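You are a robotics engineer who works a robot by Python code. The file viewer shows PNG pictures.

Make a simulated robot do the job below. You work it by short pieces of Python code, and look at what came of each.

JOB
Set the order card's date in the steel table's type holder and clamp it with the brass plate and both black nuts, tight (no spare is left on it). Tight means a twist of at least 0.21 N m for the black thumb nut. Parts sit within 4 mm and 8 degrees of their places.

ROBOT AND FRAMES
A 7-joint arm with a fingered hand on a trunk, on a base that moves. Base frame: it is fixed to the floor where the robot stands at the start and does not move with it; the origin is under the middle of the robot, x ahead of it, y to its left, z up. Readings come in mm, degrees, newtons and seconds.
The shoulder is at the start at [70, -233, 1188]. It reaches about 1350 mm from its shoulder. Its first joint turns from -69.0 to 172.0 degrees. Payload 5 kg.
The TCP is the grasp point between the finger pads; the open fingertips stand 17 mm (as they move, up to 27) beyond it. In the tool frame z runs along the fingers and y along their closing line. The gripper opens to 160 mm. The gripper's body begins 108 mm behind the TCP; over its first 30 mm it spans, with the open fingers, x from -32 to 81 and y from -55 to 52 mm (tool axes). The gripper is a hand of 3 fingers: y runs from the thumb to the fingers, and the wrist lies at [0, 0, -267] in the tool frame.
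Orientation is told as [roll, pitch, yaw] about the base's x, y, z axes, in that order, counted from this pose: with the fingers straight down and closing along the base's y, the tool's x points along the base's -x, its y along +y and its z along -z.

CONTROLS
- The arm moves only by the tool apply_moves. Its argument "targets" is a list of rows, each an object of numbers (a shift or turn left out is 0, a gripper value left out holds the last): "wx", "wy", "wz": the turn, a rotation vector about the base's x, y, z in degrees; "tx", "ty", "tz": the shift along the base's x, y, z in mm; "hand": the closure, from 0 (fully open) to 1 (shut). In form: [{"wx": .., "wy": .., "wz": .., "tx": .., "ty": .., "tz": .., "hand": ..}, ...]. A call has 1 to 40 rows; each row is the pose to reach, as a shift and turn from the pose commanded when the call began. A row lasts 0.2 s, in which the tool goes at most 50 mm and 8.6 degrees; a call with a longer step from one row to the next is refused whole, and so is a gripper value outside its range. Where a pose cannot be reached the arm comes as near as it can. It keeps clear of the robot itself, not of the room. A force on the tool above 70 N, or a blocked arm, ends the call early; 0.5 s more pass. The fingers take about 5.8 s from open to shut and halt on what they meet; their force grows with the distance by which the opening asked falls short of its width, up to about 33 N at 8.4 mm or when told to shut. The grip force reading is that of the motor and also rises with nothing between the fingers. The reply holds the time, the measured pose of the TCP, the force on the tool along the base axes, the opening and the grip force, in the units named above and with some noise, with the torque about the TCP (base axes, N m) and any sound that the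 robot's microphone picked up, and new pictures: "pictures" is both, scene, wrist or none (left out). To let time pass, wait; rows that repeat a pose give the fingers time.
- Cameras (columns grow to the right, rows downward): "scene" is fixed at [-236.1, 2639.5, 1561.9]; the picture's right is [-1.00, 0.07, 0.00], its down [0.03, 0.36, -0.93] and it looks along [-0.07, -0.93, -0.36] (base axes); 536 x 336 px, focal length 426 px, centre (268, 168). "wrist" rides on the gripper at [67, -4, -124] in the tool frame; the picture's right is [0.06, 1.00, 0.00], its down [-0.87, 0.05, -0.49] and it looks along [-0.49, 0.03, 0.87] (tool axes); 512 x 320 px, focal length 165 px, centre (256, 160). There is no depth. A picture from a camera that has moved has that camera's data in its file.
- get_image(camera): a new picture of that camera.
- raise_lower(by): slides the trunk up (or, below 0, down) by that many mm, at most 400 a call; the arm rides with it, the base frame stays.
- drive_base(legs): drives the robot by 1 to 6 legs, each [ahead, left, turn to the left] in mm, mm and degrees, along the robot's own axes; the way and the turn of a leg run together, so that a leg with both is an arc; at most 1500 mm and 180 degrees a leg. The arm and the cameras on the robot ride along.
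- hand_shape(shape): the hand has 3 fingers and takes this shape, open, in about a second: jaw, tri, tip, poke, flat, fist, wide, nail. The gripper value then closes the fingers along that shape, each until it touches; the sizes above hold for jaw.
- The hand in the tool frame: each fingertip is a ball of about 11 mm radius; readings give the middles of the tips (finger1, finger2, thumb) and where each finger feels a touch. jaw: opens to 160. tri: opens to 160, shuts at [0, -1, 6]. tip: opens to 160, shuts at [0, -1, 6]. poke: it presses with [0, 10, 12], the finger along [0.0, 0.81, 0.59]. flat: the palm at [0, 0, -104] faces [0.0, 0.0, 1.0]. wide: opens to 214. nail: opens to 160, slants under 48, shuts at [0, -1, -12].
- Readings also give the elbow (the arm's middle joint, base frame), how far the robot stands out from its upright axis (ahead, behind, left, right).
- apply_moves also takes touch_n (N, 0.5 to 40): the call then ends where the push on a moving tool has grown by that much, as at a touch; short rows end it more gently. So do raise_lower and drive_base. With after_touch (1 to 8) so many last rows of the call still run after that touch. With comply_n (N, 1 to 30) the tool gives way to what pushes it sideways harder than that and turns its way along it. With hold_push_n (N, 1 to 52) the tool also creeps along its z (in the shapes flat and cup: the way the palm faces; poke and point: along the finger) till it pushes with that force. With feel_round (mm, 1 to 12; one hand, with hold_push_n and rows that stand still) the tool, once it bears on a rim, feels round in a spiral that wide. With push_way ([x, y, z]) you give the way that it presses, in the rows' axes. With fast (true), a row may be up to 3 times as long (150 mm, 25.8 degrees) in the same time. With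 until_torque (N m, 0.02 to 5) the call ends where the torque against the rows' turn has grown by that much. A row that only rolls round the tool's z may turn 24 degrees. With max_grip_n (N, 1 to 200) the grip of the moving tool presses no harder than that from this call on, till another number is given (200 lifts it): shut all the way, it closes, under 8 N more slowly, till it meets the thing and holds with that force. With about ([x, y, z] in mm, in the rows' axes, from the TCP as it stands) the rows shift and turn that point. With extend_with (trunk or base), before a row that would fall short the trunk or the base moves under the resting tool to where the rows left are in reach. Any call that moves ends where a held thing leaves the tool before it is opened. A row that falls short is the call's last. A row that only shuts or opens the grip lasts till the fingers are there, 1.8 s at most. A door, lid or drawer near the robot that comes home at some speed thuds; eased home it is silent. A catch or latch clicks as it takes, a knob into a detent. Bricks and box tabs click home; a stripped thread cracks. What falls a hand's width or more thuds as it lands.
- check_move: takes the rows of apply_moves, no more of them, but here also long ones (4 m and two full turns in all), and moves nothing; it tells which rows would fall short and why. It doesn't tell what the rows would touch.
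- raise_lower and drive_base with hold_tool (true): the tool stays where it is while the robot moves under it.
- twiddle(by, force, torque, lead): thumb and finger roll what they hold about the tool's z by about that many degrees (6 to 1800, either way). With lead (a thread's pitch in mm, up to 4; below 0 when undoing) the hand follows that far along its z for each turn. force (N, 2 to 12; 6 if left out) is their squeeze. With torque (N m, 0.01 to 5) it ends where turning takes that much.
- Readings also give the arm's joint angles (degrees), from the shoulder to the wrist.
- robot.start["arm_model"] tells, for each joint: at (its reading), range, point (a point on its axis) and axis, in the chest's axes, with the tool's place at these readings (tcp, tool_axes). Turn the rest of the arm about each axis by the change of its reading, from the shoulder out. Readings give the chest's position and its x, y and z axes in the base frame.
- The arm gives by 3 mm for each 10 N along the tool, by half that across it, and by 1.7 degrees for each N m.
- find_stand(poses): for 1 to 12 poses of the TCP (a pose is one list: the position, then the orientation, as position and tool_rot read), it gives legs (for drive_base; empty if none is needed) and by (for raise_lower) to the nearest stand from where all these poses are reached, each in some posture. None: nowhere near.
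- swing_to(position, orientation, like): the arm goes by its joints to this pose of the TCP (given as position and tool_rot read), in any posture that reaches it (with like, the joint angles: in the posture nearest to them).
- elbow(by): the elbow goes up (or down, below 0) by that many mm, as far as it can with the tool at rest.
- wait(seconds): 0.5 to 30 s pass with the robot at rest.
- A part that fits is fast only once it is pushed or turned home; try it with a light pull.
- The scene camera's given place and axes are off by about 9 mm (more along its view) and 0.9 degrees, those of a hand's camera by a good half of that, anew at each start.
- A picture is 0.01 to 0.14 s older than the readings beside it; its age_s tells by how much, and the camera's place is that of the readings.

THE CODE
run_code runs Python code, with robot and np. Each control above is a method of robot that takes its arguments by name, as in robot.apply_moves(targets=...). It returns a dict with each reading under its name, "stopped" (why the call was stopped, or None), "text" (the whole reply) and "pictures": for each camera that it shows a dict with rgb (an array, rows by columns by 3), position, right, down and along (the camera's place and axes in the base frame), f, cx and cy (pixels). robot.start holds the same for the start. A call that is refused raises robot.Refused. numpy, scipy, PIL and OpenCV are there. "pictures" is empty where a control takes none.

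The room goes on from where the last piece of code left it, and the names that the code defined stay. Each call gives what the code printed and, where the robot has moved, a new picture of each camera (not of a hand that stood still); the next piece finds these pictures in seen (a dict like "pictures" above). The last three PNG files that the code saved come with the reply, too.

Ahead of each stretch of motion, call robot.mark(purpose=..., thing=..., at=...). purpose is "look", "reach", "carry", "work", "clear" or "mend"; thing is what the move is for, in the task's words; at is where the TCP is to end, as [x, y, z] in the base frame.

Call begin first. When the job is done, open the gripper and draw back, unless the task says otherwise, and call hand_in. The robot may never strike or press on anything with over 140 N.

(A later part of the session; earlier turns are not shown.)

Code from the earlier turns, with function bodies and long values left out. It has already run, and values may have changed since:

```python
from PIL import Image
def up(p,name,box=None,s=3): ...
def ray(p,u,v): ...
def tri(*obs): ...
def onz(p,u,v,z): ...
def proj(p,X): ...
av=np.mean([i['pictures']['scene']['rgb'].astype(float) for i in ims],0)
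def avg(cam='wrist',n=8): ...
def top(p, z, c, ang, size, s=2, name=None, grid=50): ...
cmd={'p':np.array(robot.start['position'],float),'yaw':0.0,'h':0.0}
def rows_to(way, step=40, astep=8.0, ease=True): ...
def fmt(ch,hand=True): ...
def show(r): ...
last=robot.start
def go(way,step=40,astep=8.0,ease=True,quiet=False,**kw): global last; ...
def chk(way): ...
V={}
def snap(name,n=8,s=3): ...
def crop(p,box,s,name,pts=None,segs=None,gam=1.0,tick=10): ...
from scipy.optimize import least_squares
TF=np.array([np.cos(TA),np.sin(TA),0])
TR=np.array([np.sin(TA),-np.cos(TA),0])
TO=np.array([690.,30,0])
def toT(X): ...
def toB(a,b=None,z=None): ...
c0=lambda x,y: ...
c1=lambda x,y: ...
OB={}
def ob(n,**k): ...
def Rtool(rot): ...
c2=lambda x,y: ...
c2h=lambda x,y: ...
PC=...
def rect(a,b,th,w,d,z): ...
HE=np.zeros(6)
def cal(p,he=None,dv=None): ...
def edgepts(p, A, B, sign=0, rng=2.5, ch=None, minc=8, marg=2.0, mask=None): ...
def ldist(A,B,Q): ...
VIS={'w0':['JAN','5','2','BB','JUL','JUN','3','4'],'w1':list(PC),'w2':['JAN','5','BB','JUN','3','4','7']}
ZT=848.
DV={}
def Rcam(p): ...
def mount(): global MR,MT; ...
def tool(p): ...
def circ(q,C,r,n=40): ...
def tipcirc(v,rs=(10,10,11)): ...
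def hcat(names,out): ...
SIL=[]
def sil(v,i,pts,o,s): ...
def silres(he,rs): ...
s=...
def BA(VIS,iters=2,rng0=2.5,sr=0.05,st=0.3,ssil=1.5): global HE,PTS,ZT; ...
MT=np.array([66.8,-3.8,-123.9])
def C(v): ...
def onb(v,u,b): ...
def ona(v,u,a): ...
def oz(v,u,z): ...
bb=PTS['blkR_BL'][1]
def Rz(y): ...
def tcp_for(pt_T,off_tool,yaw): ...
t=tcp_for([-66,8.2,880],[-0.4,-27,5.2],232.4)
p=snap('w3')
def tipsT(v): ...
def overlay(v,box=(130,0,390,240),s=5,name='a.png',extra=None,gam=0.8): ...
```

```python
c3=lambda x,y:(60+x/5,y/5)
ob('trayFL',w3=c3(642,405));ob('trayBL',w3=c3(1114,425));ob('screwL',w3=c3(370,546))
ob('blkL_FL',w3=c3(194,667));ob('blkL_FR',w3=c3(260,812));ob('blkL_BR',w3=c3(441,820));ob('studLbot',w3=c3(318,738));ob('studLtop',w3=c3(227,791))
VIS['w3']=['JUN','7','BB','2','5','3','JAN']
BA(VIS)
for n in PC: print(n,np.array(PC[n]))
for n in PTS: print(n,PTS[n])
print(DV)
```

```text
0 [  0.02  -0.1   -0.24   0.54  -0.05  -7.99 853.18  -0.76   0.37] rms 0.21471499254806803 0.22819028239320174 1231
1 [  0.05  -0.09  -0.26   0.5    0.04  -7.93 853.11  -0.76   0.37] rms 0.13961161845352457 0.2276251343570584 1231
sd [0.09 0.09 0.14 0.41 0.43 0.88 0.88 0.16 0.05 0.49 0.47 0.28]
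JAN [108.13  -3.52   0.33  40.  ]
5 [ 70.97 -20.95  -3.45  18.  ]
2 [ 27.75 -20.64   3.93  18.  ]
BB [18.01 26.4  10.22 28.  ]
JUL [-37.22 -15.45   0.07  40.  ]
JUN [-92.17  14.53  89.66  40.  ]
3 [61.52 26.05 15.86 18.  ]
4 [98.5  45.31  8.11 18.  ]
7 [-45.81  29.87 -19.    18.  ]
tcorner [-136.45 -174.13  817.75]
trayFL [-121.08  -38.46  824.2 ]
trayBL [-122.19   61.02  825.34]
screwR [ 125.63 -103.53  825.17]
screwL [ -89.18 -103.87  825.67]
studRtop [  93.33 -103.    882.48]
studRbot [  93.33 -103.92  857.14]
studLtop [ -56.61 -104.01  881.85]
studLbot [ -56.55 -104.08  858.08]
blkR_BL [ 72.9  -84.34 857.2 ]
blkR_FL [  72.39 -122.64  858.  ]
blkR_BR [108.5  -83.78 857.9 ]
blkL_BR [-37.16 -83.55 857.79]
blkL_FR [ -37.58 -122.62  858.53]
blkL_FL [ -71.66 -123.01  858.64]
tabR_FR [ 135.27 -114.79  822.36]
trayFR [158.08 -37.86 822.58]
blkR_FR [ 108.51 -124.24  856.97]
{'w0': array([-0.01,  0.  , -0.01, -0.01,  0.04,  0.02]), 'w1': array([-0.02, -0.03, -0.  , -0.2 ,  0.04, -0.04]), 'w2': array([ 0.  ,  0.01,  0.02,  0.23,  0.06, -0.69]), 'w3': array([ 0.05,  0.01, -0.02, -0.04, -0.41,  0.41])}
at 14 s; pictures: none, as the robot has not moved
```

```python
HP=dict(a=18.,b=-103.6,th=0.,L0=90.3,Li=55.,Wb=19.6,zb=857.8,W0=30.,z0=831.,zw=842.,Wi=14.5,zt=821.)
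def hT(H,x,y,z):
    c,s=np.cos(np.radians(H['th'])),np.sin(np.radians(H['th']));return np.array([H['a']+c*x-s*y,H['b']+s*x+c*y,z])
def hsegs(H):
    L0,Li,Wb,zb,W0,z0,zw,Wi,zt=[H[k] for k in ['L0','Li','Wb','zb','W0','z0','zw','Wi','zt']]
    S={}
    for n,s in (('L',-1),('R',1)):
        S[n+'in']=((s*Li,-Wb,zb),(s*Li,Wb,zb));S[n+'out']=((s*L0,-Wb,zb),(s*L0,Wb,zb))
        S[n+'F']=((s*Li,-Wb,zb),(s*L0,-Wb,zb));S[n+'B']=((s*Li,Wb,zb),(s*L0,Wb,zb))
        S[n+'floor']=((s*Li,-Wi+2,z0),(s*Li,Wi-5,z0))
    for n,s in (('F',-1),('B',1)):
        for k,(x0,x1) in (('',(-Li+5,Li-5)),('r',(8,Li-5)),('l',(-L0+1,-Li))):
            S['wo'+n+k]=((x0,s*Wb,zw),(x1,s*Wb,zw));S['foot'+n+k]=((x0,s*Wb,z0),(x1,s*Wb,z0))
            S['wi'+n+k]=((x0,s*Wi,z0),(x1,s*Wi,z0));S['bt'+n+k]=((x0,s*W0,z0),(x1,s*W0,z0));S['bb'+n+k]=((x0,s*W0,zt),(x1,s*W0,zt))
    return {k:toB(np.array([hT(H,*a),hT(H,*b)])) for k,(a,b) in S.items()}
HV={'w0':['Rin','RB','LB','woB','bbF'],'w1':['Rin','RB','RF','Rout','Lin','LF','Lfloor','woF','wiF','woB','bbB'],
'w2':['RB','RF','Rout','woBr','footBr','wiFr','btBr','bbBr'],'w3':['Lout','LB','LF','footBl','btBl','bbBl']}
def fitH():
    ks=list(HP)
    for it in range(3):
        S=hsegs(HP);E=[]
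        for v in HV:
            for n in HV[v]:
                U=proj(C(v),S[n]);Q=edgepts(V[v],*U,0,1.3,minc=6)
                if len(Q):E.append((v,n,Q))
        Cs={v:C(v) for v in HV};x0=np.array([HP[k] for k in ks])
        def res(x):
            S=hsegs(dict(zip(ks,x)));return np.r_[np.concatenate([ldist(*proj(Cs[v],S[n]),Q) for v,n,Q in E])/0.4,(x-x0)/3]
        s=least_squares(res,x0,loss='soft_l1');HP.update(zip(ks,s.x))
    print({k:round(float(v),2) for k,v in HP.items()})
    S=hsegs(HP);print([(v,n,round(float(ldist(*proj(Cs[v],S[n]),Q).mean()),2)) for v,n,Q in E])
fitH()
S=hsegs(HP)
crop(V['w2'],(300,40,420,165),9,'a.png',gam=0.7,segs=[proj(C('w2'),S[n]) for n in HV['w2']+['Rin']])
crop(V['w1'],(265,10,335,165),8,'b.png',gam=0.7,segs=[proj(C('w1'),S[n]) for n in HV['w1']])
```

```text
{'a': 18.36, 'b': -103.56, 'th': 0.13, 'L0': 90.36, 'Li': 54.66, 'Wb': 19.66, 'zb': 858.54, 'W0': 29.98, 'z0': 831.57, 'zw': 842.66, 'Wi': 13.76, 'zt': 820.62}
[('w0', 'Rin', -0.16), ('w0', 'RB', 0.06), ('w0', 'LB', 0.04), ('w0', 'bbF', -0.31), ('w1', 'Rin', -0.09), ('w1', 'RB', -0.01), ('w1', 'RF', 0.45), ('w1', 'Rout', -0.14), ('w1', 'Lin', -0.31), ('w1', 'LF', -0.18), ('w1', 'Lfloor', 0.45), ('w1', 'wiF', 0.02), ('w1', 'woB', 0.14), ('w1', 'bbB', 0.03), ('w2', 'RB', -0.06), ('w2', 'RF', -0.25), ('w2', 'Rout', 0.16), ('w2', 'woBr', -0.06), ('w2', 'footBr', 0.18), ('w2', 'wiFr', -0.03), ('w2', 'btBr', -0.1), ('w2', 'bbBr', -0.01), ('w3', 'Lout', 0.01), ('w3', 'LB', 0.01), ('w3', 'LF', -0.09), ('w3', 'footBl', -0.01), ('w3', 'btBl', -0.03), ('w3', 'bbBl', -0.15)]
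at 14 s; pictures: a.png, b.png
```

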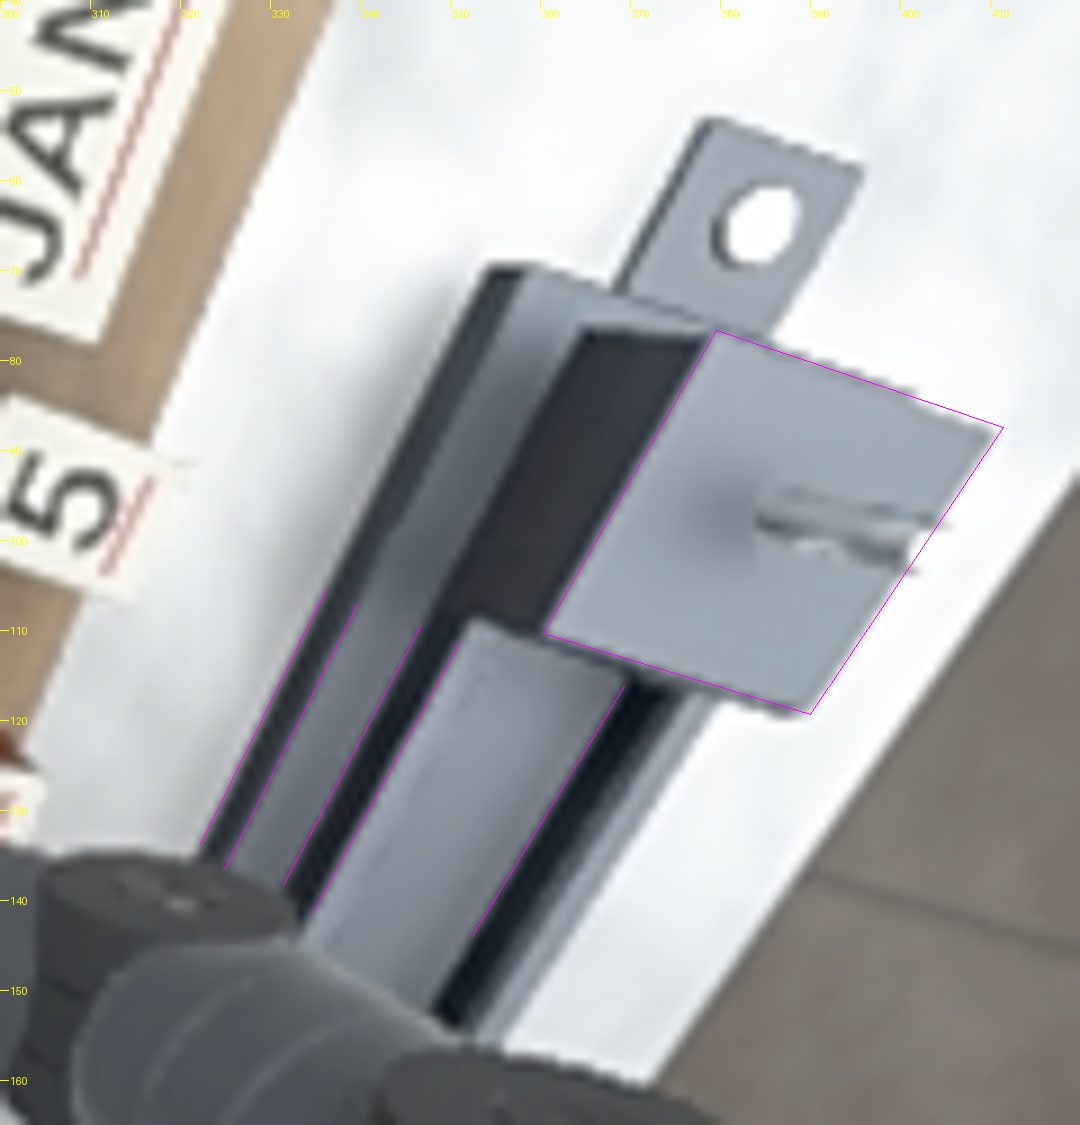

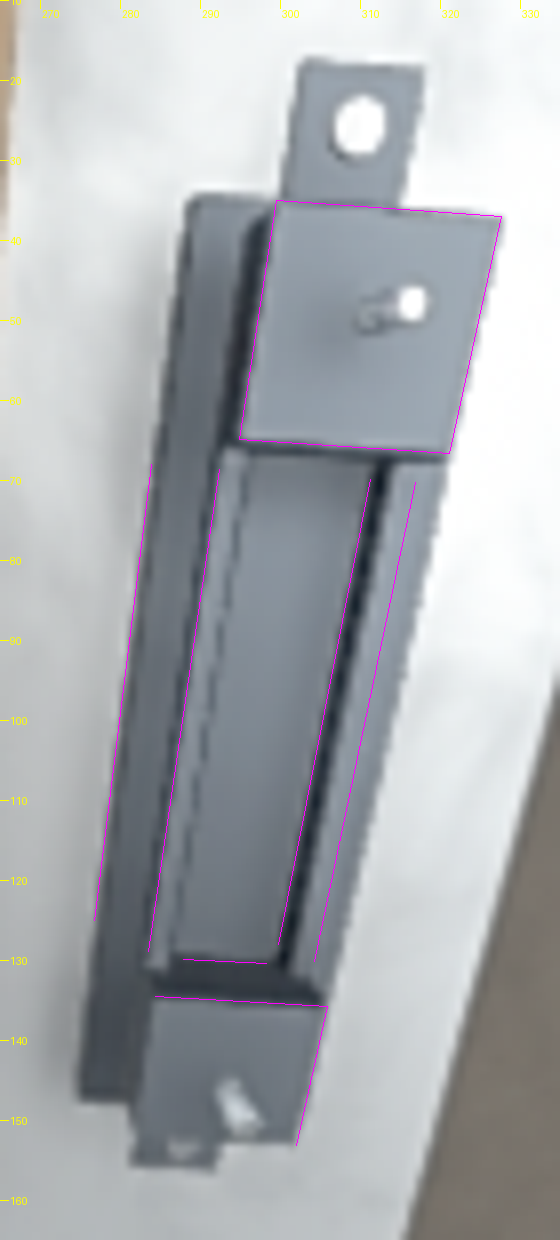

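```python
def dT(a,b,z=0): return a*TR+b*TF+np.array([0,0,z])
t=cmd['p']+dT(1.5,1.6);t[2]=853.3
robot.mark(purpose='reach',thing='type piece 7',at=(t+dT(9,-2.2)).tolist())
r=go([(cmd['p']+dT(1.5,1.6,-10),None,None),(t,None,None)],step=5,touch_n=4)
p=snap('w4');print(r['text']);print(tipsT('w4'))
overlay('w4',(190,80,320,220),9,extra=tipcirc('w4',(10.45,10.45,11.6)))
```

```text
{'stopped': None, 'clock': 15.8, 'position': [759.1, 60.0, 855.4], 'tool_rot': [-0.2, -0.1, -127.9], 'force': [-0.5, -0.3, 0.5], 'wrist_torque': [0.03, -0.01, 0.03], 'opening': 30.2, 'gripper_force': 0.1, 'fingertips': [[15.4, 25.7, 7.0], [-15.1, 26.4, 5.7], [0.3, -28.0, 5.2]], 'joint angles': [119.5, 6.3, -129.8, 98.2, -50.4, 24.1, -142.0]}
{"joints allow a turn about the tool's z of": [320.0, -40.0]}
clock: 15.8
position: [759.1, 60.0, 855.4]
tool_rot: [-0.2, -0.1, -127.9]
force: [-0.5, -0.3, 0.5]
wrist_torque: [0.03, -0.01, 0.03]
opening: 30.2
gripper_force: 0.1
shape: tip
fingertips: [[15.4, 25.7, 7.0], [-15.1, 26.4, 5.7], [0.3, -28.0, 5.2]]
joint angles: [119.5, 6.3, -129.8, 98.2, -50.4, 24.1, -142.0]
elbow: [570.4, -265.5, 1443.5]
joints allow a turn about the tool's z of: [320.0, -40.0]
trunk travel left (down, up): [-578.0, 362.0]
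robot x, y, heading: [-0.3, 0.4, 0.0]
stands out: [834.0, 280.0, 280.0, 351.0]
chest position: [5.9, -2.4, 1187.0]
chest axes: [[1.0, 0.0, -0.005], [0.0, 1.0, 0.0018], [0.005, -0.0018, 1.0]]
[[-79.23  61.51 848.64]
 [-48.73  61.6  850.  ]
 [-65.23   7.52 850.67]]
at 16 s; pictures: scene, wrist, w.png, a.png
```

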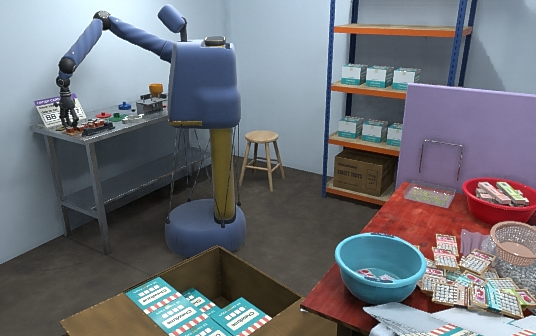

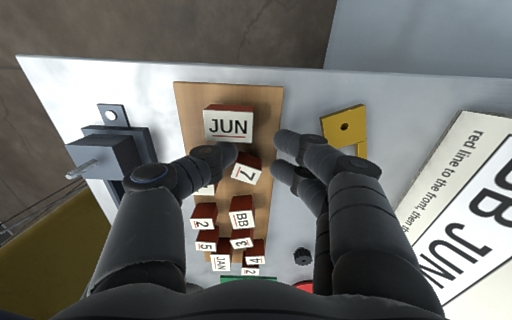

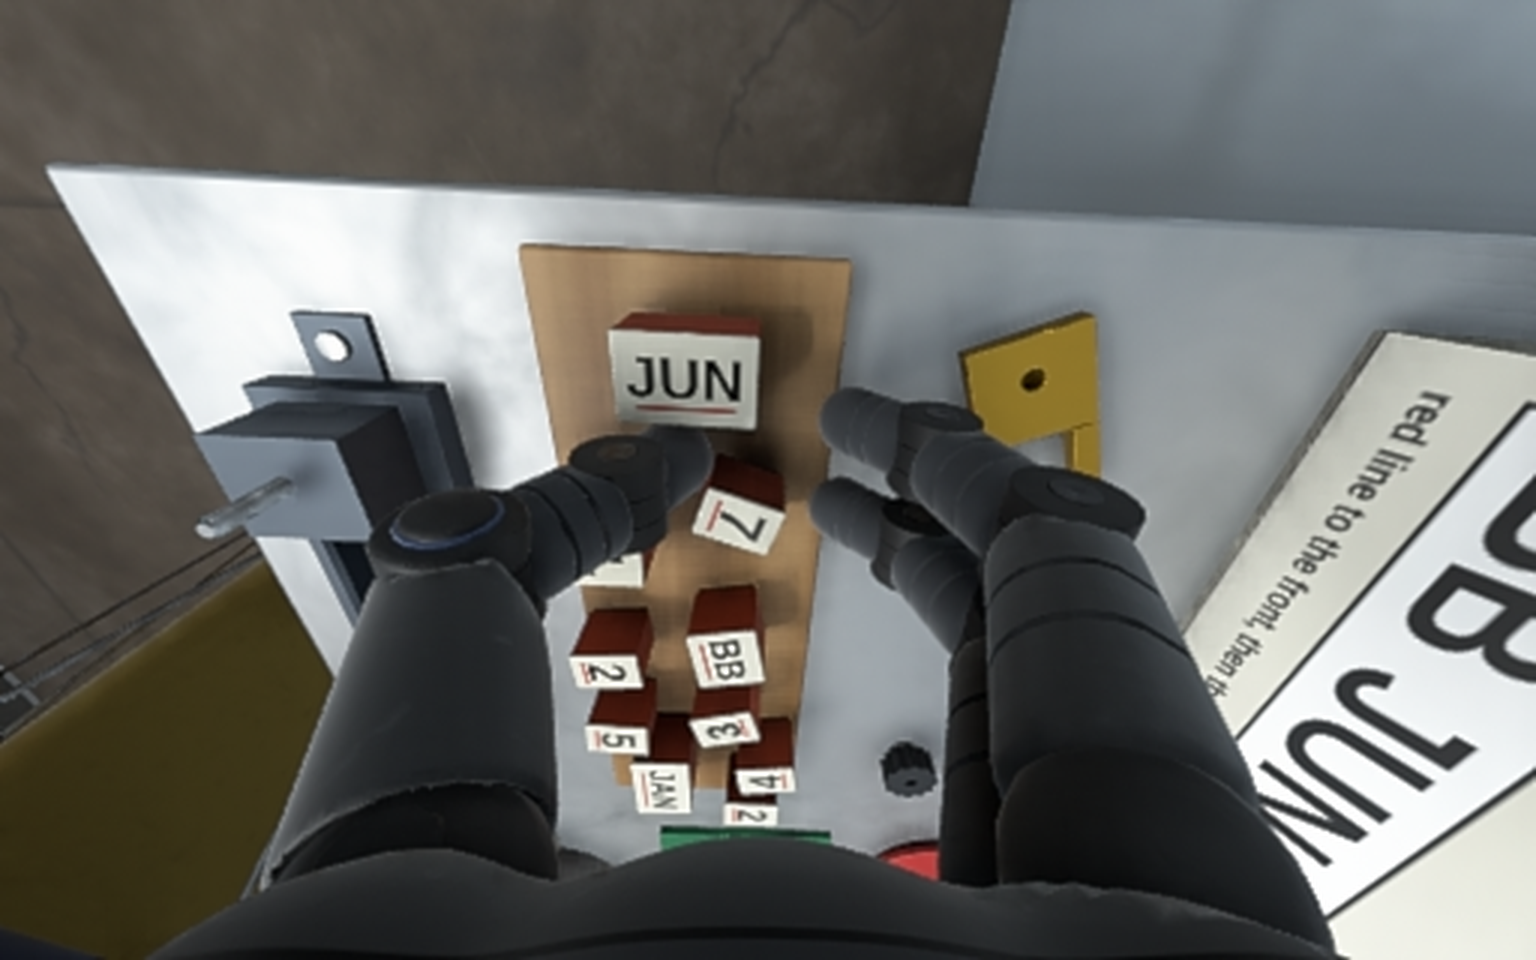

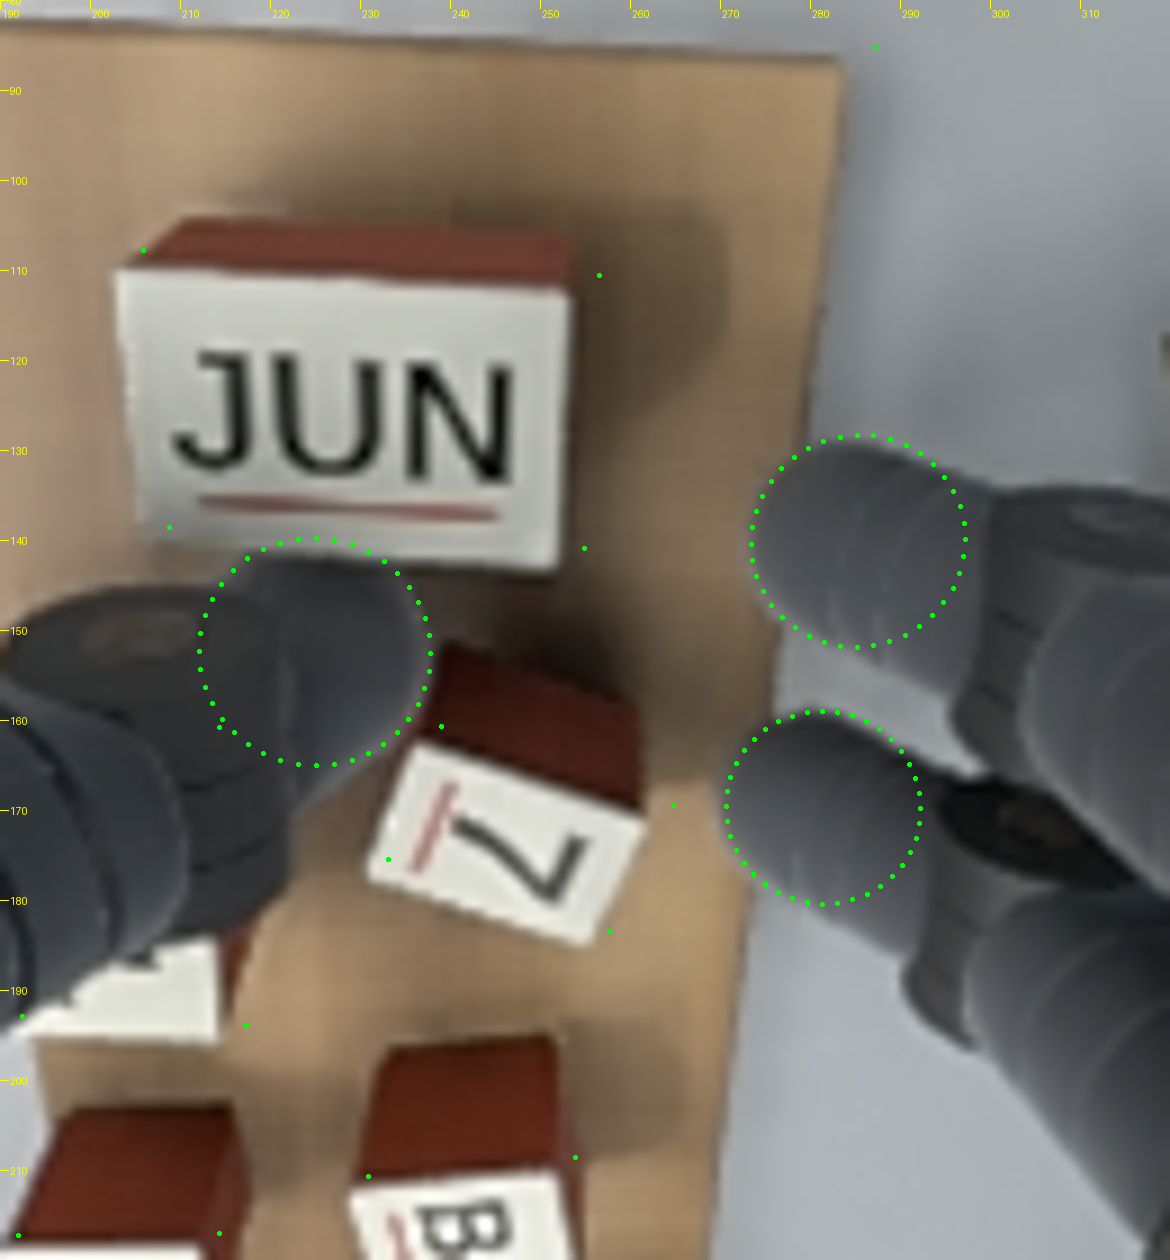

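```python
print(V['w4']['position'],seen['wrist']['position'],cmd['p'],tool(V['w4'])[0])
p=snap('w4b');print(p['position'],tool(p)[0],np.abs(p['rgb'].astype(float)-V['w4']['rgb']).mean())
def locate(v,names,hs=(),rng=4,sr=0.15):
    dv=DV.get(v,np.zeros(6));S=hsegs(HP)
    for it in range(4):
        q=cal(V[v],dv=dv);E=[]
        for n in names:
            X=toB(rect(*PC[n][:3],PC[n][3]-.76,25.24,ZT));U=proj(q,X)
            for i in range(4):
                Q=edgepts(V[v],U[i],U[(i+1)%4],-1,rng if it==0 else (2.5 if it==1 else 1.5),ch=[0,0.3,0.7],minc=15)
                if len(Q):E.append((X[[i,(i+1)%4]],Q,0.37))
        if it>0 or not names:
            for n in hs:
                Q=edgepts(V[v],*proj(q,S[n]),0,rng if it==0 else 1.5,minc=8)
                if len(Q):E.append((S[n],Q,0))
        def res(x):
            q=cal(V[v],dv=x);return np.r_[np.concatenate([ldist(*proj(q,X),Q)-b for X,Q,b in E])/0.4,x[:3]/sr,x[3:]/2]
        s=least_squares(res,dv,loss='cauchy');dv=s.x
    DV[v]=dv;o,R=toolv(v)
    print(v,'dv',dv,'med',np.median(np.abs(s.fun))*.4,'tcp T',toT(o),'vs reading',toT(o)-toT(tool(V[v])[0]),'vs cmd',toT(o)-toT(V[v]['cmd']['p']))
def toolv(v):
    q0=cal(V[v]);q=C(v);o,R=tool(V[v]);D=Rcam(q)@Rcam(q0).T
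    return q['position']+D@(o-q0['position']),D@R
def tipsV(v):
    o,R=toolv(v);return toT(o+V[v]['tips']@R.T)
locate('w4b',['JUN','7','BB','2','5','3'],['Lout','LB','LF','Lin','btBl'])
print(tipsV('w4b'))
overlay('w4b',(60,50,340,290))
```

```text
[795.5 115.3 979.6] [795.5 115.3 979.6] [758.04  59.7  853.3 ] [756.96  60.38 855.77]
[795.5 115.3 979.6] [756.96  60.38 855.77] 0.9748311360677083
w4b dv [-0.06  0.12  0.02  2.23 -1.84  0.87] med 0.10967704964409519 tcp T [-65.53  38.02 854.16] vs reading [-1.15  2.49 -1.61] vs cmd [-1.05  1.22  0.86]
[[-80.4   64.01 847.07]
 [-49.9   64.11 848.46]
 [-66.36  10.02 849.01]]
at 16 s; pictures: w.png, a.png
```

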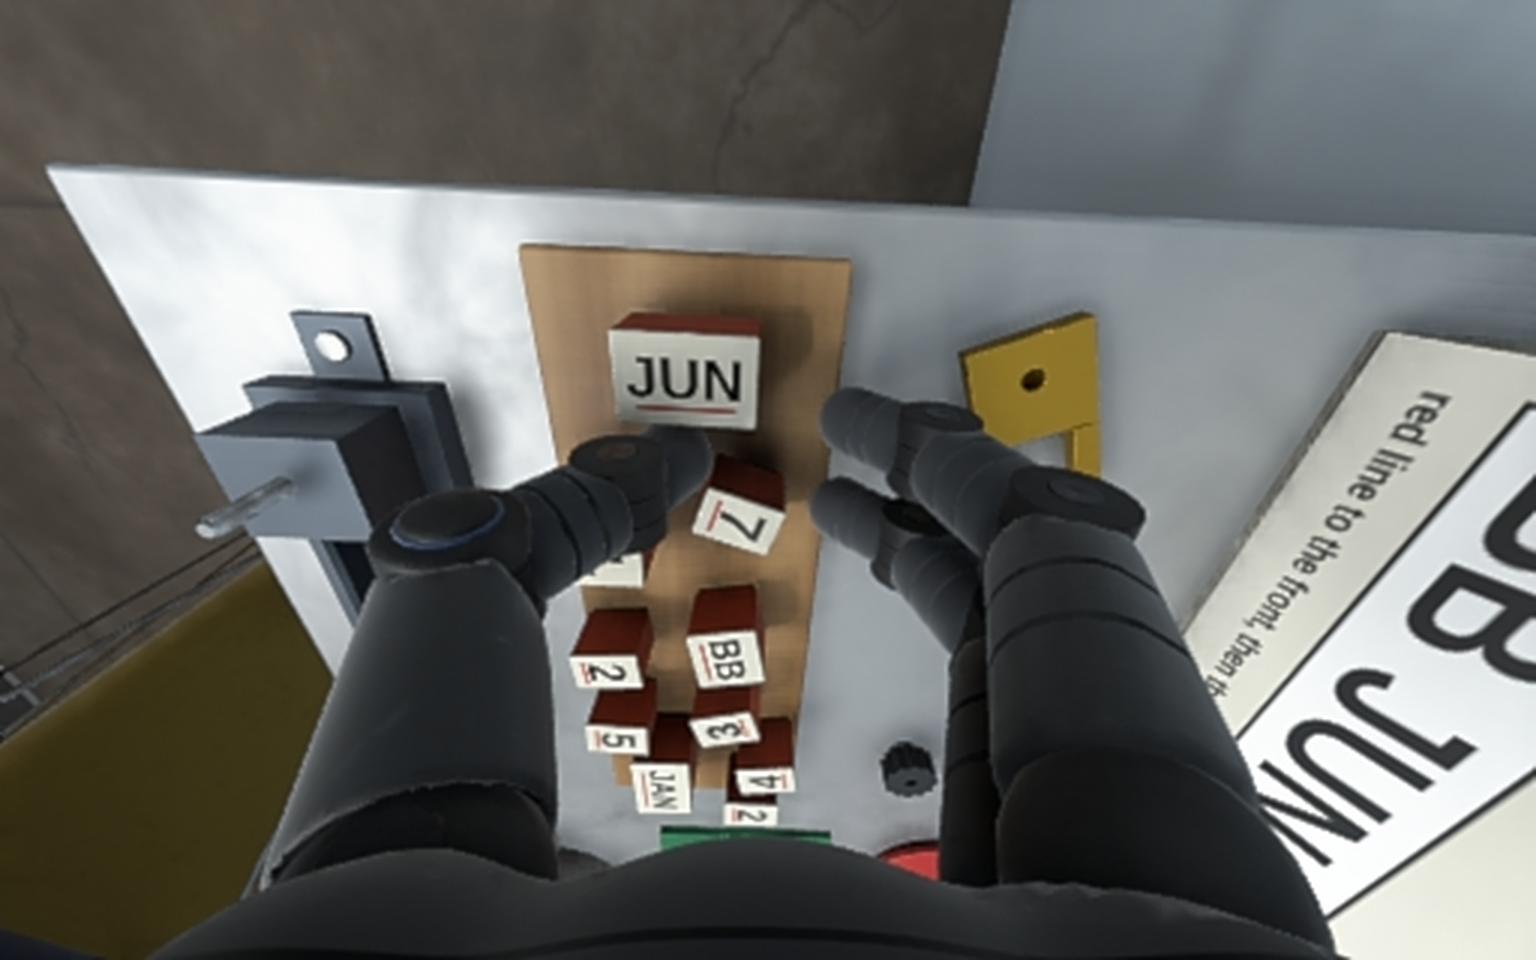

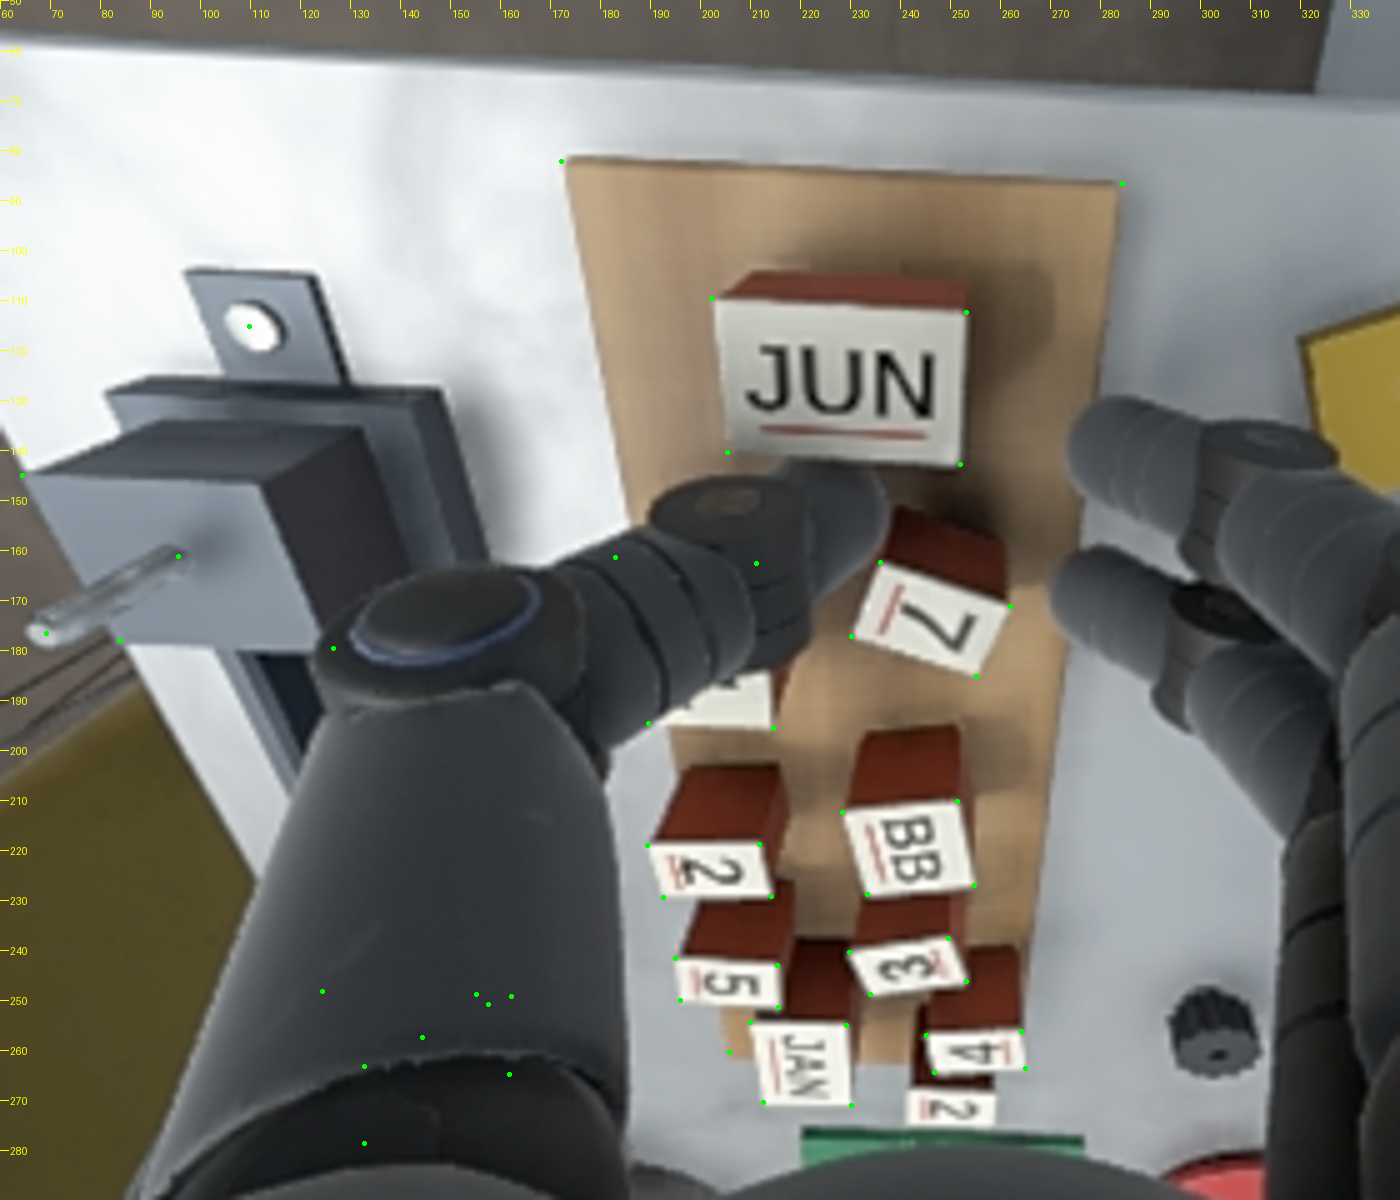

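```python
del V['w4'];V['w4']=V.pop('w4b');DV['w4']=DV.pop('w4b')
mount();MT=np.array([66.8,-3.9,-124.0])
for v,p in V.items():
    d=0.5*(p['tcp']-tool(p)[0]);p['position']=p['position']+d;DV[v]=DV[v].copy();DV[v][3:]-=Rcam(p).T@d
def snap(name,n=8,s=2,save=False):
    p=avg('wrist',n);p['tcp']=np.array(last['position']);p['rot']=np.array(last['tool_rot']);p['cmd']=dict(cmd);p['tips']=np.array(last['fingertips']);V[name]=p
    p['position']=p['position']+0.5*(p['tcp']-tool(p)[0]);DV.pop(name,None)
    if save: up(p,'w.png',None,s)
    return p
c4=lambda x,y:(60+x/5,50+y/5)
ob('studLtop',w4=c4(42,634));ob('screwL',w4=c4(250,328))
VIS['w4']=['JUN','7','BB','2','5','3']
BA(VIS,2,1.5,0.08,0.9,1.0);fitH()
for n in PC: print(n,np.array(PC[n]))
print(DV)
for v in V: print(v,toT(toolv(v)[0])-toT(V[v].get('cmd',{'p':V[v]['tcp']})['p']))
print(tipsV('w4'))
```

```text
0 [  0.05  -0.16  -0.15   0.94   0.14  -7.45 853.29  -0.76   0.36] rms 0.14092539185406908 0.23545222903224153 1555
1 [  0.05  -0.16  -0.15   0.94   0.14  -7.45 853.28  -0.76   0.36] rms 0.1408552937671481 0.23545852938745468 1557
sd [0.08 0.12 0.16 0.46 0.34 0.72 0.94 0.15 0.05 0.67 0.71 0.3 ]
{'a': 18.42, 'b': -104.04, 'th': 0.01, 'L0': 90.26, 'Li': 54.6, 'Wb': 19.64, 'zb': 858.74, 'W0': 29.94, 'z0': 831.77, 'zw': 842.86, 'Wi': 13.76, 'zt': 820.83}
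[('w0', 'Rin', -0.17), ('w0', 'RB', 0.06), ('w0', 'LB', 0.05), ('w0', 'bbF', -0.32), ('w1', 'Rin', -0.1), ('w1', 'RB', -0.01), ('w1', 'RF', 0.47), ('w1', 'Rout', -0.13), ('w1', 'Lin', -0.34), ('w1', 'LF', -0.18), ('w1', 'Lfloor', 0.42), ('w1', 'wiF', 0.03), ('w1', 'woB', 0.14), ('w1', 'bbB', 0.03), ('w2', 'RB', -0.06), ('w2', 'RF', -0.26), ('w2', 'Rout', 0.18), ('w2', 'woBr', -0.06), ('w2', 'footBr', 0.18), ('w2', 'wiFr', -0.05), ('w2', 'btBr', -0.11), ('w2', 'bbBr', -0.02), ('w3', 'Lout', 0.01), ('w3', 'LB', 0.02), ('w3', 'LF', -0.1), ('w3', 'footBl', 0.01), ('w3', 'btBl', -0.03), ('w3', 'bbBl', -0.14)]
JAN [108.32  -4.29   0.2   40.  ]
5 [ 71.15 -21.61  -3.53  18.  ]
2 [ 27.93 -21.24   3.71  18.  ]
BB [18.34 25.8  10.05 28.  ]
JUL [-36.94 -15.88  -0.06  40.  ]
JUN [-91.73  14.18  89.39  40.  ]
3 [61.8  25.37 15.71 18.  ]
4 [98.81 44.52  7.99 18.  ]
7 [-45.44  29.38 -19.1   18.  ]
{'w0': array([-0.01,  0.01, -0.  ,  0.01,  0.23,  0.13]), 'w1': array([-0.02, -0.  ,  0.03,  0.34, -0.22, -0.67]), 'w2': array([ 0.02, -0.  ,  0.01,  0.04,  0.03, -0.96]), 'w3': array([ 0.04, -0.01, -0.03, -0.64, -0.39, -0.01]), 'w4': array([-0.  ,  0.03, -0.01,  0.86, -0.84,  0.69])}
w0 [-0.75  0.26 -0.01]
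w1 [ 0.86 -3.1   1.39]
w2 [ 0.32 -1.05  1.1 ]
w3 [-0.36 -0.29  0.06]
w4 [-0.79  0.68  1.24]
[[-80.13  63.46 847.42]
 [-49.62  63.55 848.78]
 [-66.12   9.47 849.44]]
at 16 s; pictures: none, as the robot has not moved
```

```python
t1=cmd['p']+dT(10.1,-3.2,-1.0);t2=t1+dT(0,-3.6)
robot.mark(purpose='reach',thing='type piece 7',at=t2.tolist())
def H(op): return 1-op/160
r=go([(t1,None,0.808),(t2,None,H(24)),(t2,None,H(20.5))],step=3,max_grip_n=10)
print(r['text'])
p=snap('w5');locate('w5',['JUN','BB','2','5','3'],['Lout','LB','LF','btBl']);print(tipsV('w5'))
overlay('w5',(180,80,320,220),9,extra=tipcirc('w5',(10.45,10.45,11.6)))
```

```text
{'stopped': None, 'clock': 18.1, 'position': [747.3, 57.1, 852.8], 'tool_rot': [-0.2, -0.1, -127.9], 'force': [-0.3, 0.5, 0.4], 'wrist_torque': [0.0, 0.03, 0.0], 'opening': 20.5, 'gripper_force': 5.1, 'fingertips': [[14.5, 14.7, 4.1], [-15.4, 21.8, 5.5], [0.0, -18.9, 3.9]], 'joint angles': [119.6, 6.9, -129.5, 100.1, -50.4, 23.1, -141.1]}
{'touch': [None, [-11.4, 14.1, 5.9], [-2.7, -9.8, 4.1]], "joints allow a turn about the tool's z of": [320.0, -40.0]}
clock: 18.1
position: [747.3, 57.1, 852.8]
tool_rot: [-0.2, -0.1, -127.9]
force: [-0.3, 0.5, 0.4]
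wrist_torque: [0.0, 0.03, 0.0]
opening: 20.5
gripper_force: 5.1
shape: tip
fingertips: [[14.5, 14.7, 4.1], [-15.4, 21.8, 5.5], [0.0, -18.9, 3.9]]
touch: [-, [-11.4, 14.1, 5.9], [-2.7, -9.8, 4.1]]
joint angles: [119.6, 6.9, -129.5, 100.1, -50.4, 23.1, -141.1]
elbow: [569.2, -272.8, 1445.9]
joints allow a turn about the tool's z of: [320.0, -40.0]
trunk travel left (down, up): [-578.0, 362.0]
robot x, y, heading: [-0.3, 0.4, 0.0]
stands out: [818.0, 280.0, 280.0, 358.0]
chest position: [5.7, -2.4, 1187.0]
chest axes: [[1.0, 0.0, -0.0048], [0.0, 1.0, 0.0018], [0.0048, -0.0018, 1.0]]
w5 dv [-0.1   0.07  0.01  0.52 -0.24 -0.06] med 0.12867637810371974 tcp T [-55.26  30.   852.77] vs reading [-0.04  0.69  0.06] vs cmd [-0.88 -0.    0.47]
[[-69.46  44.99 848.64]
 [-39.42  51.49 847.3 ]
 [-55.63  11.11 848.87]]
at 18 s; pictures: scene, wrist, a.png
```

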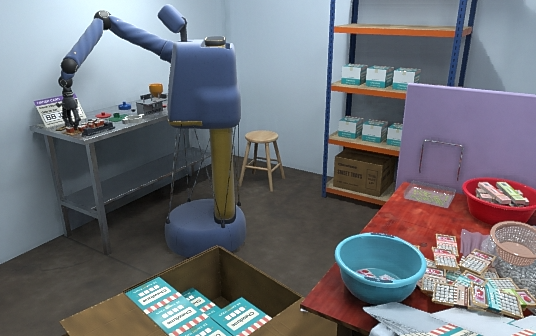

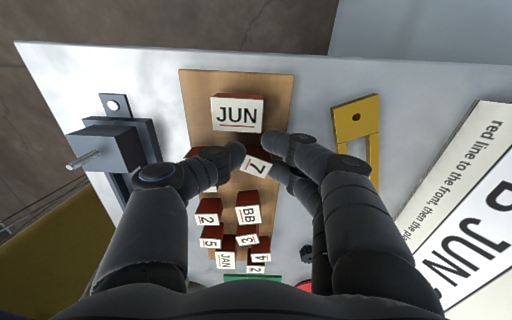

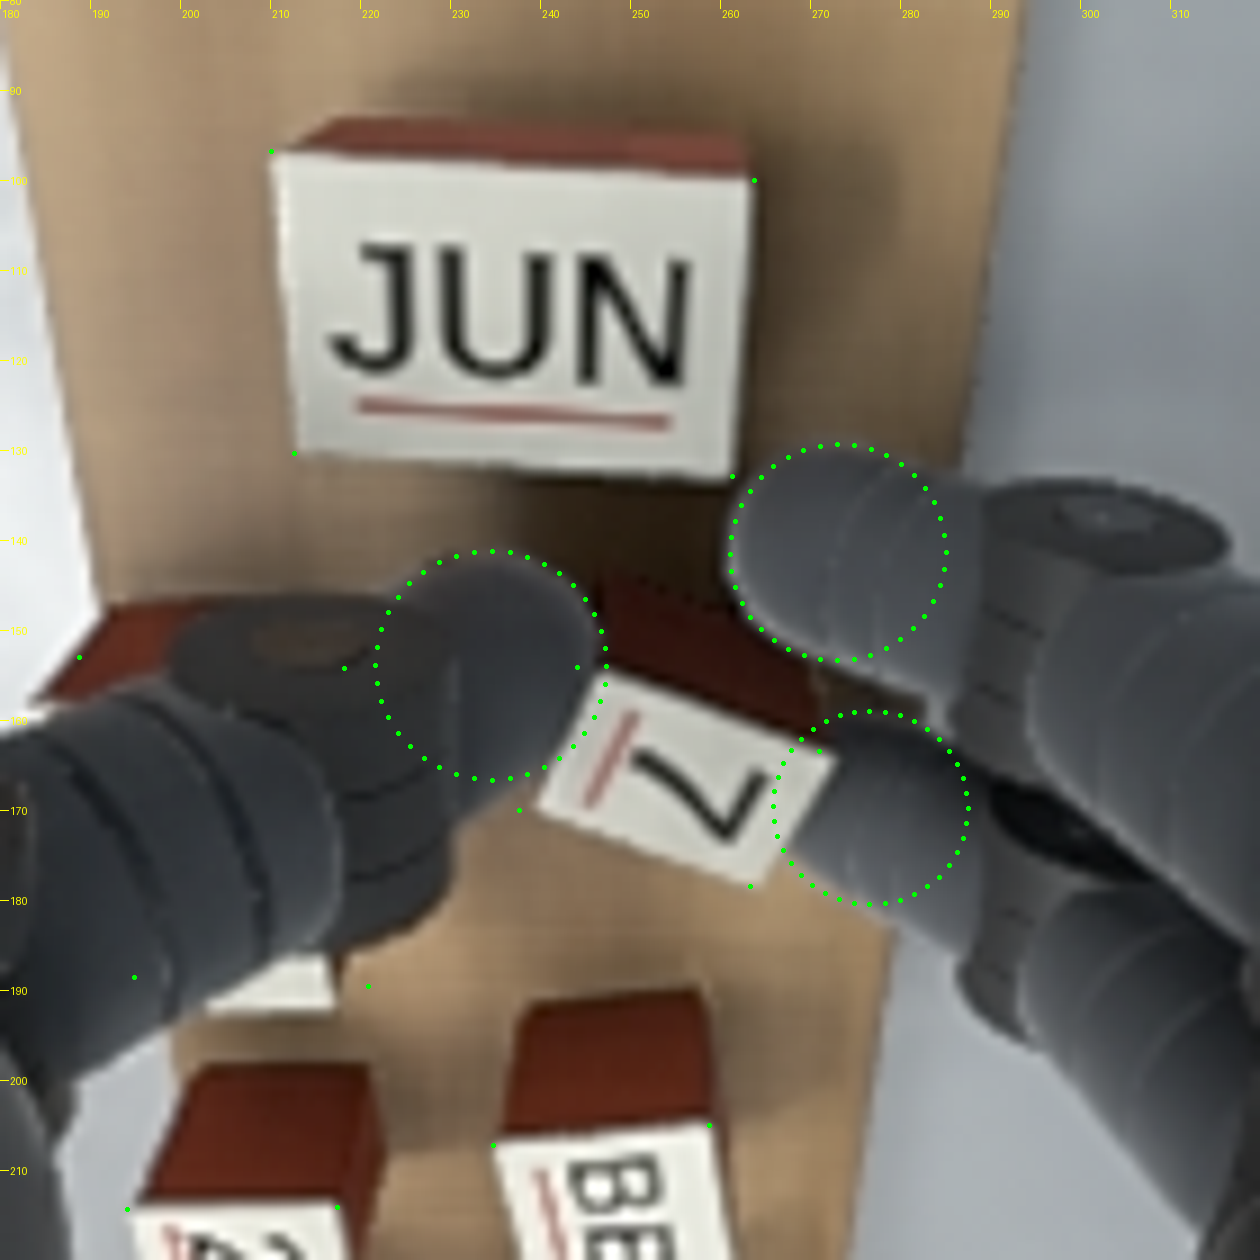

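```python
t=toB(53.6,-108,890)
robot.mark(purpose='carry',thing='type piece 7',at=toB(53.6,-108,860).tolist())
p0=cmd['p'].copy()
r=go([(p0+[0,0,36],None,None),(p0+dT(12,-15,52),234,None),(t+dT(-10,12,14),250,None),(t,251.5,None)],step=22)
p=snap('w6',save=True)
S=hsegs(HP)
crop(p,(170,60,340,230),7,'a.png',gam=0.7,segs=[proj(C('w6'),S[n]) for n in ['Rin','RF','RB','Rout','Lin','LF','LB','woF','woB','wiF','wiB','btF','btB']])
```

```text
clock: 20.6
position: [579.8, 53.0, 897.7]
tool_rot: [0.1, 0.1, -109.3]
force: [-0.3, 0.0, 0.5]
wrist_torque: [0.01, -0.02, 0.0]
opening: 21.3
gripper_force: 0.1
shape: tip
fingertips: [[15.0, 21.0, 5.6], [-14.9, 21.2, 6.2], [0.0, -22.6, 5.0]]
joint angles: [127.2, 9.6, -124.0, 122.1, -49.1, 17.9, -142.7]
elbow: [525.7, -298.3, 1509.8]
joints allow a turn about the tool's z of: [320.0, -30.0]
trunk travel left (down, up): [-578.0, 362.0]
robot x, y, heading: [-0.3, 0.4, 0.0]
stands out: [655.0, 280.0, 280.0, 395.0]
chest position: [4.7, -1.8, 1187.7]
chest axes: [[1.0, 0.0, -0.004], [0.0, 1.0, 0.0019], [0.004, -0.0019, 1.0]]
stopped in row 12: the held thing left the tool; the commanded pose is now the measured one
at 21 s; pictures: scene, wrist, w.png, a.png
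```

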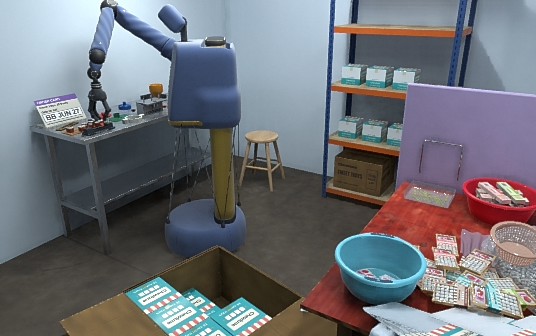

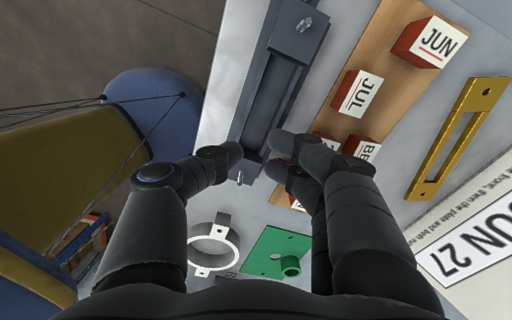

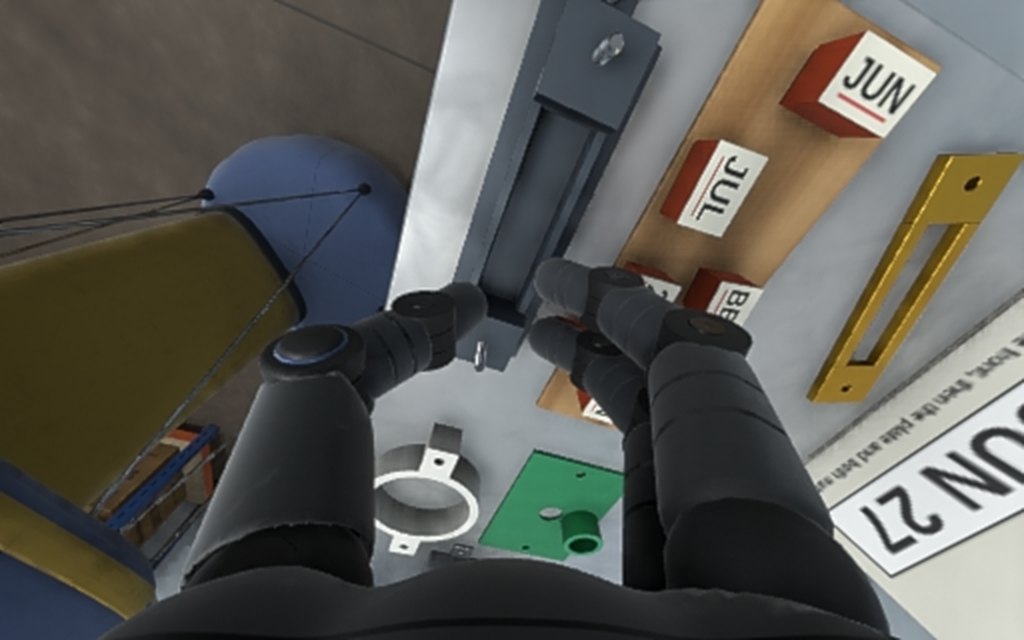

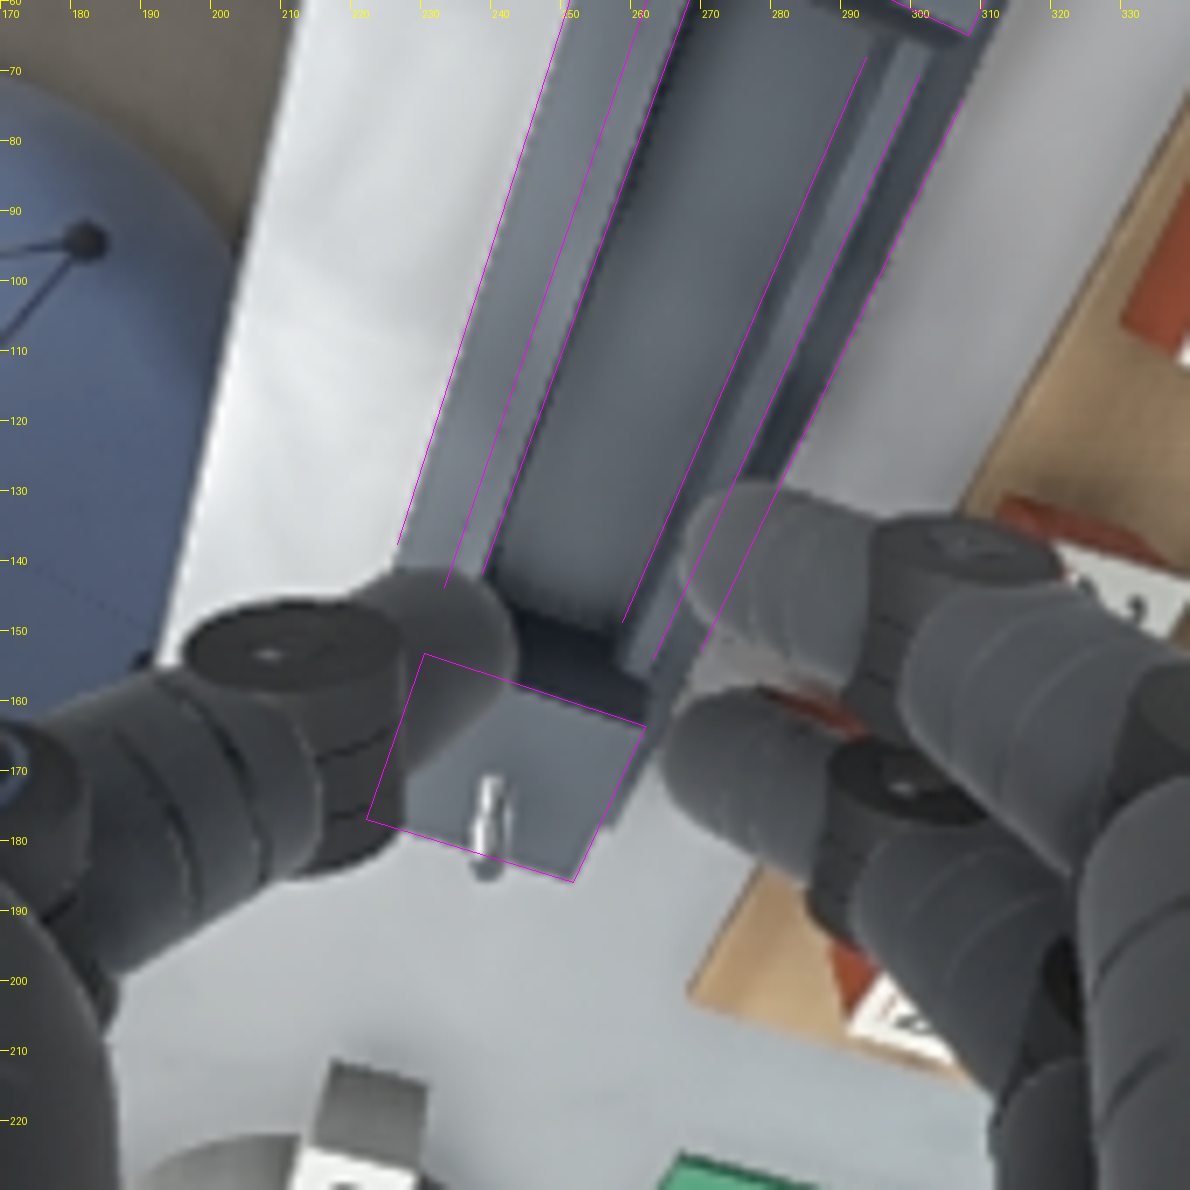

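```python
print({k:v for k,v in last.items() if k not in('text','pictures')})
s1=avg('scene',16)
d=np.abs(s1['rgb'].astype(float)-av).max(2)
Image.fromarray(np.clip(d*5,0,255).astype(np.uint8)).resize((1072,672)).save('b.png')
up(s1,'a.png',(25,75,185,150),8)
p=snap('w6b',save=True,s=3)
```

```text
{'stopped': 'stopped in row 12: the held thing left the tool; the commanded pose is now the measured one', 'clock': 20.6, 'position': [579.8, 53.0, 897.7], 'tool_rot': [0.1, 0.1, -109.3], 'force': [-0.3, 0.0, 0.5], 'wrist_torque': [0.01, -0.02, 0.0], 'opening': 21.3, 'gripper_force': 0.1, 'shape': 'tip', 'fingertips': [[15.0, 21.0, 5.6], [-14.9, 21.2, 6.2], [0.0, -22.6, 5.0]], 'joint angles': [127.2, 9.6, -124.0, 122.1, -49.1, 17.9, -142.7], 'elbow': [525.7, -298.3, 1509.8], "joints allow a turn about the tool's z of": [320.0, -30.0], 'trunk travel left (down, up)': [-578.0, 362.0], 'robot x, y, heading': [-0.3, 0.4, 0.0], 'stands out': [655.0, 280.0, 280.0, 395.0], 'chest position': [4.7, -1.8, 1187.7], 'chest axes': [[1.0, 0.0, -0.004], [0.0, 1.0, 0.0019], [0.004, -0.0019, 1.0]], 'stopped in row 12': 'the held thing left the tool; the commanded pose is now the measured one'}
at 21 s; pictures: b.png, a.png, w.png
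```

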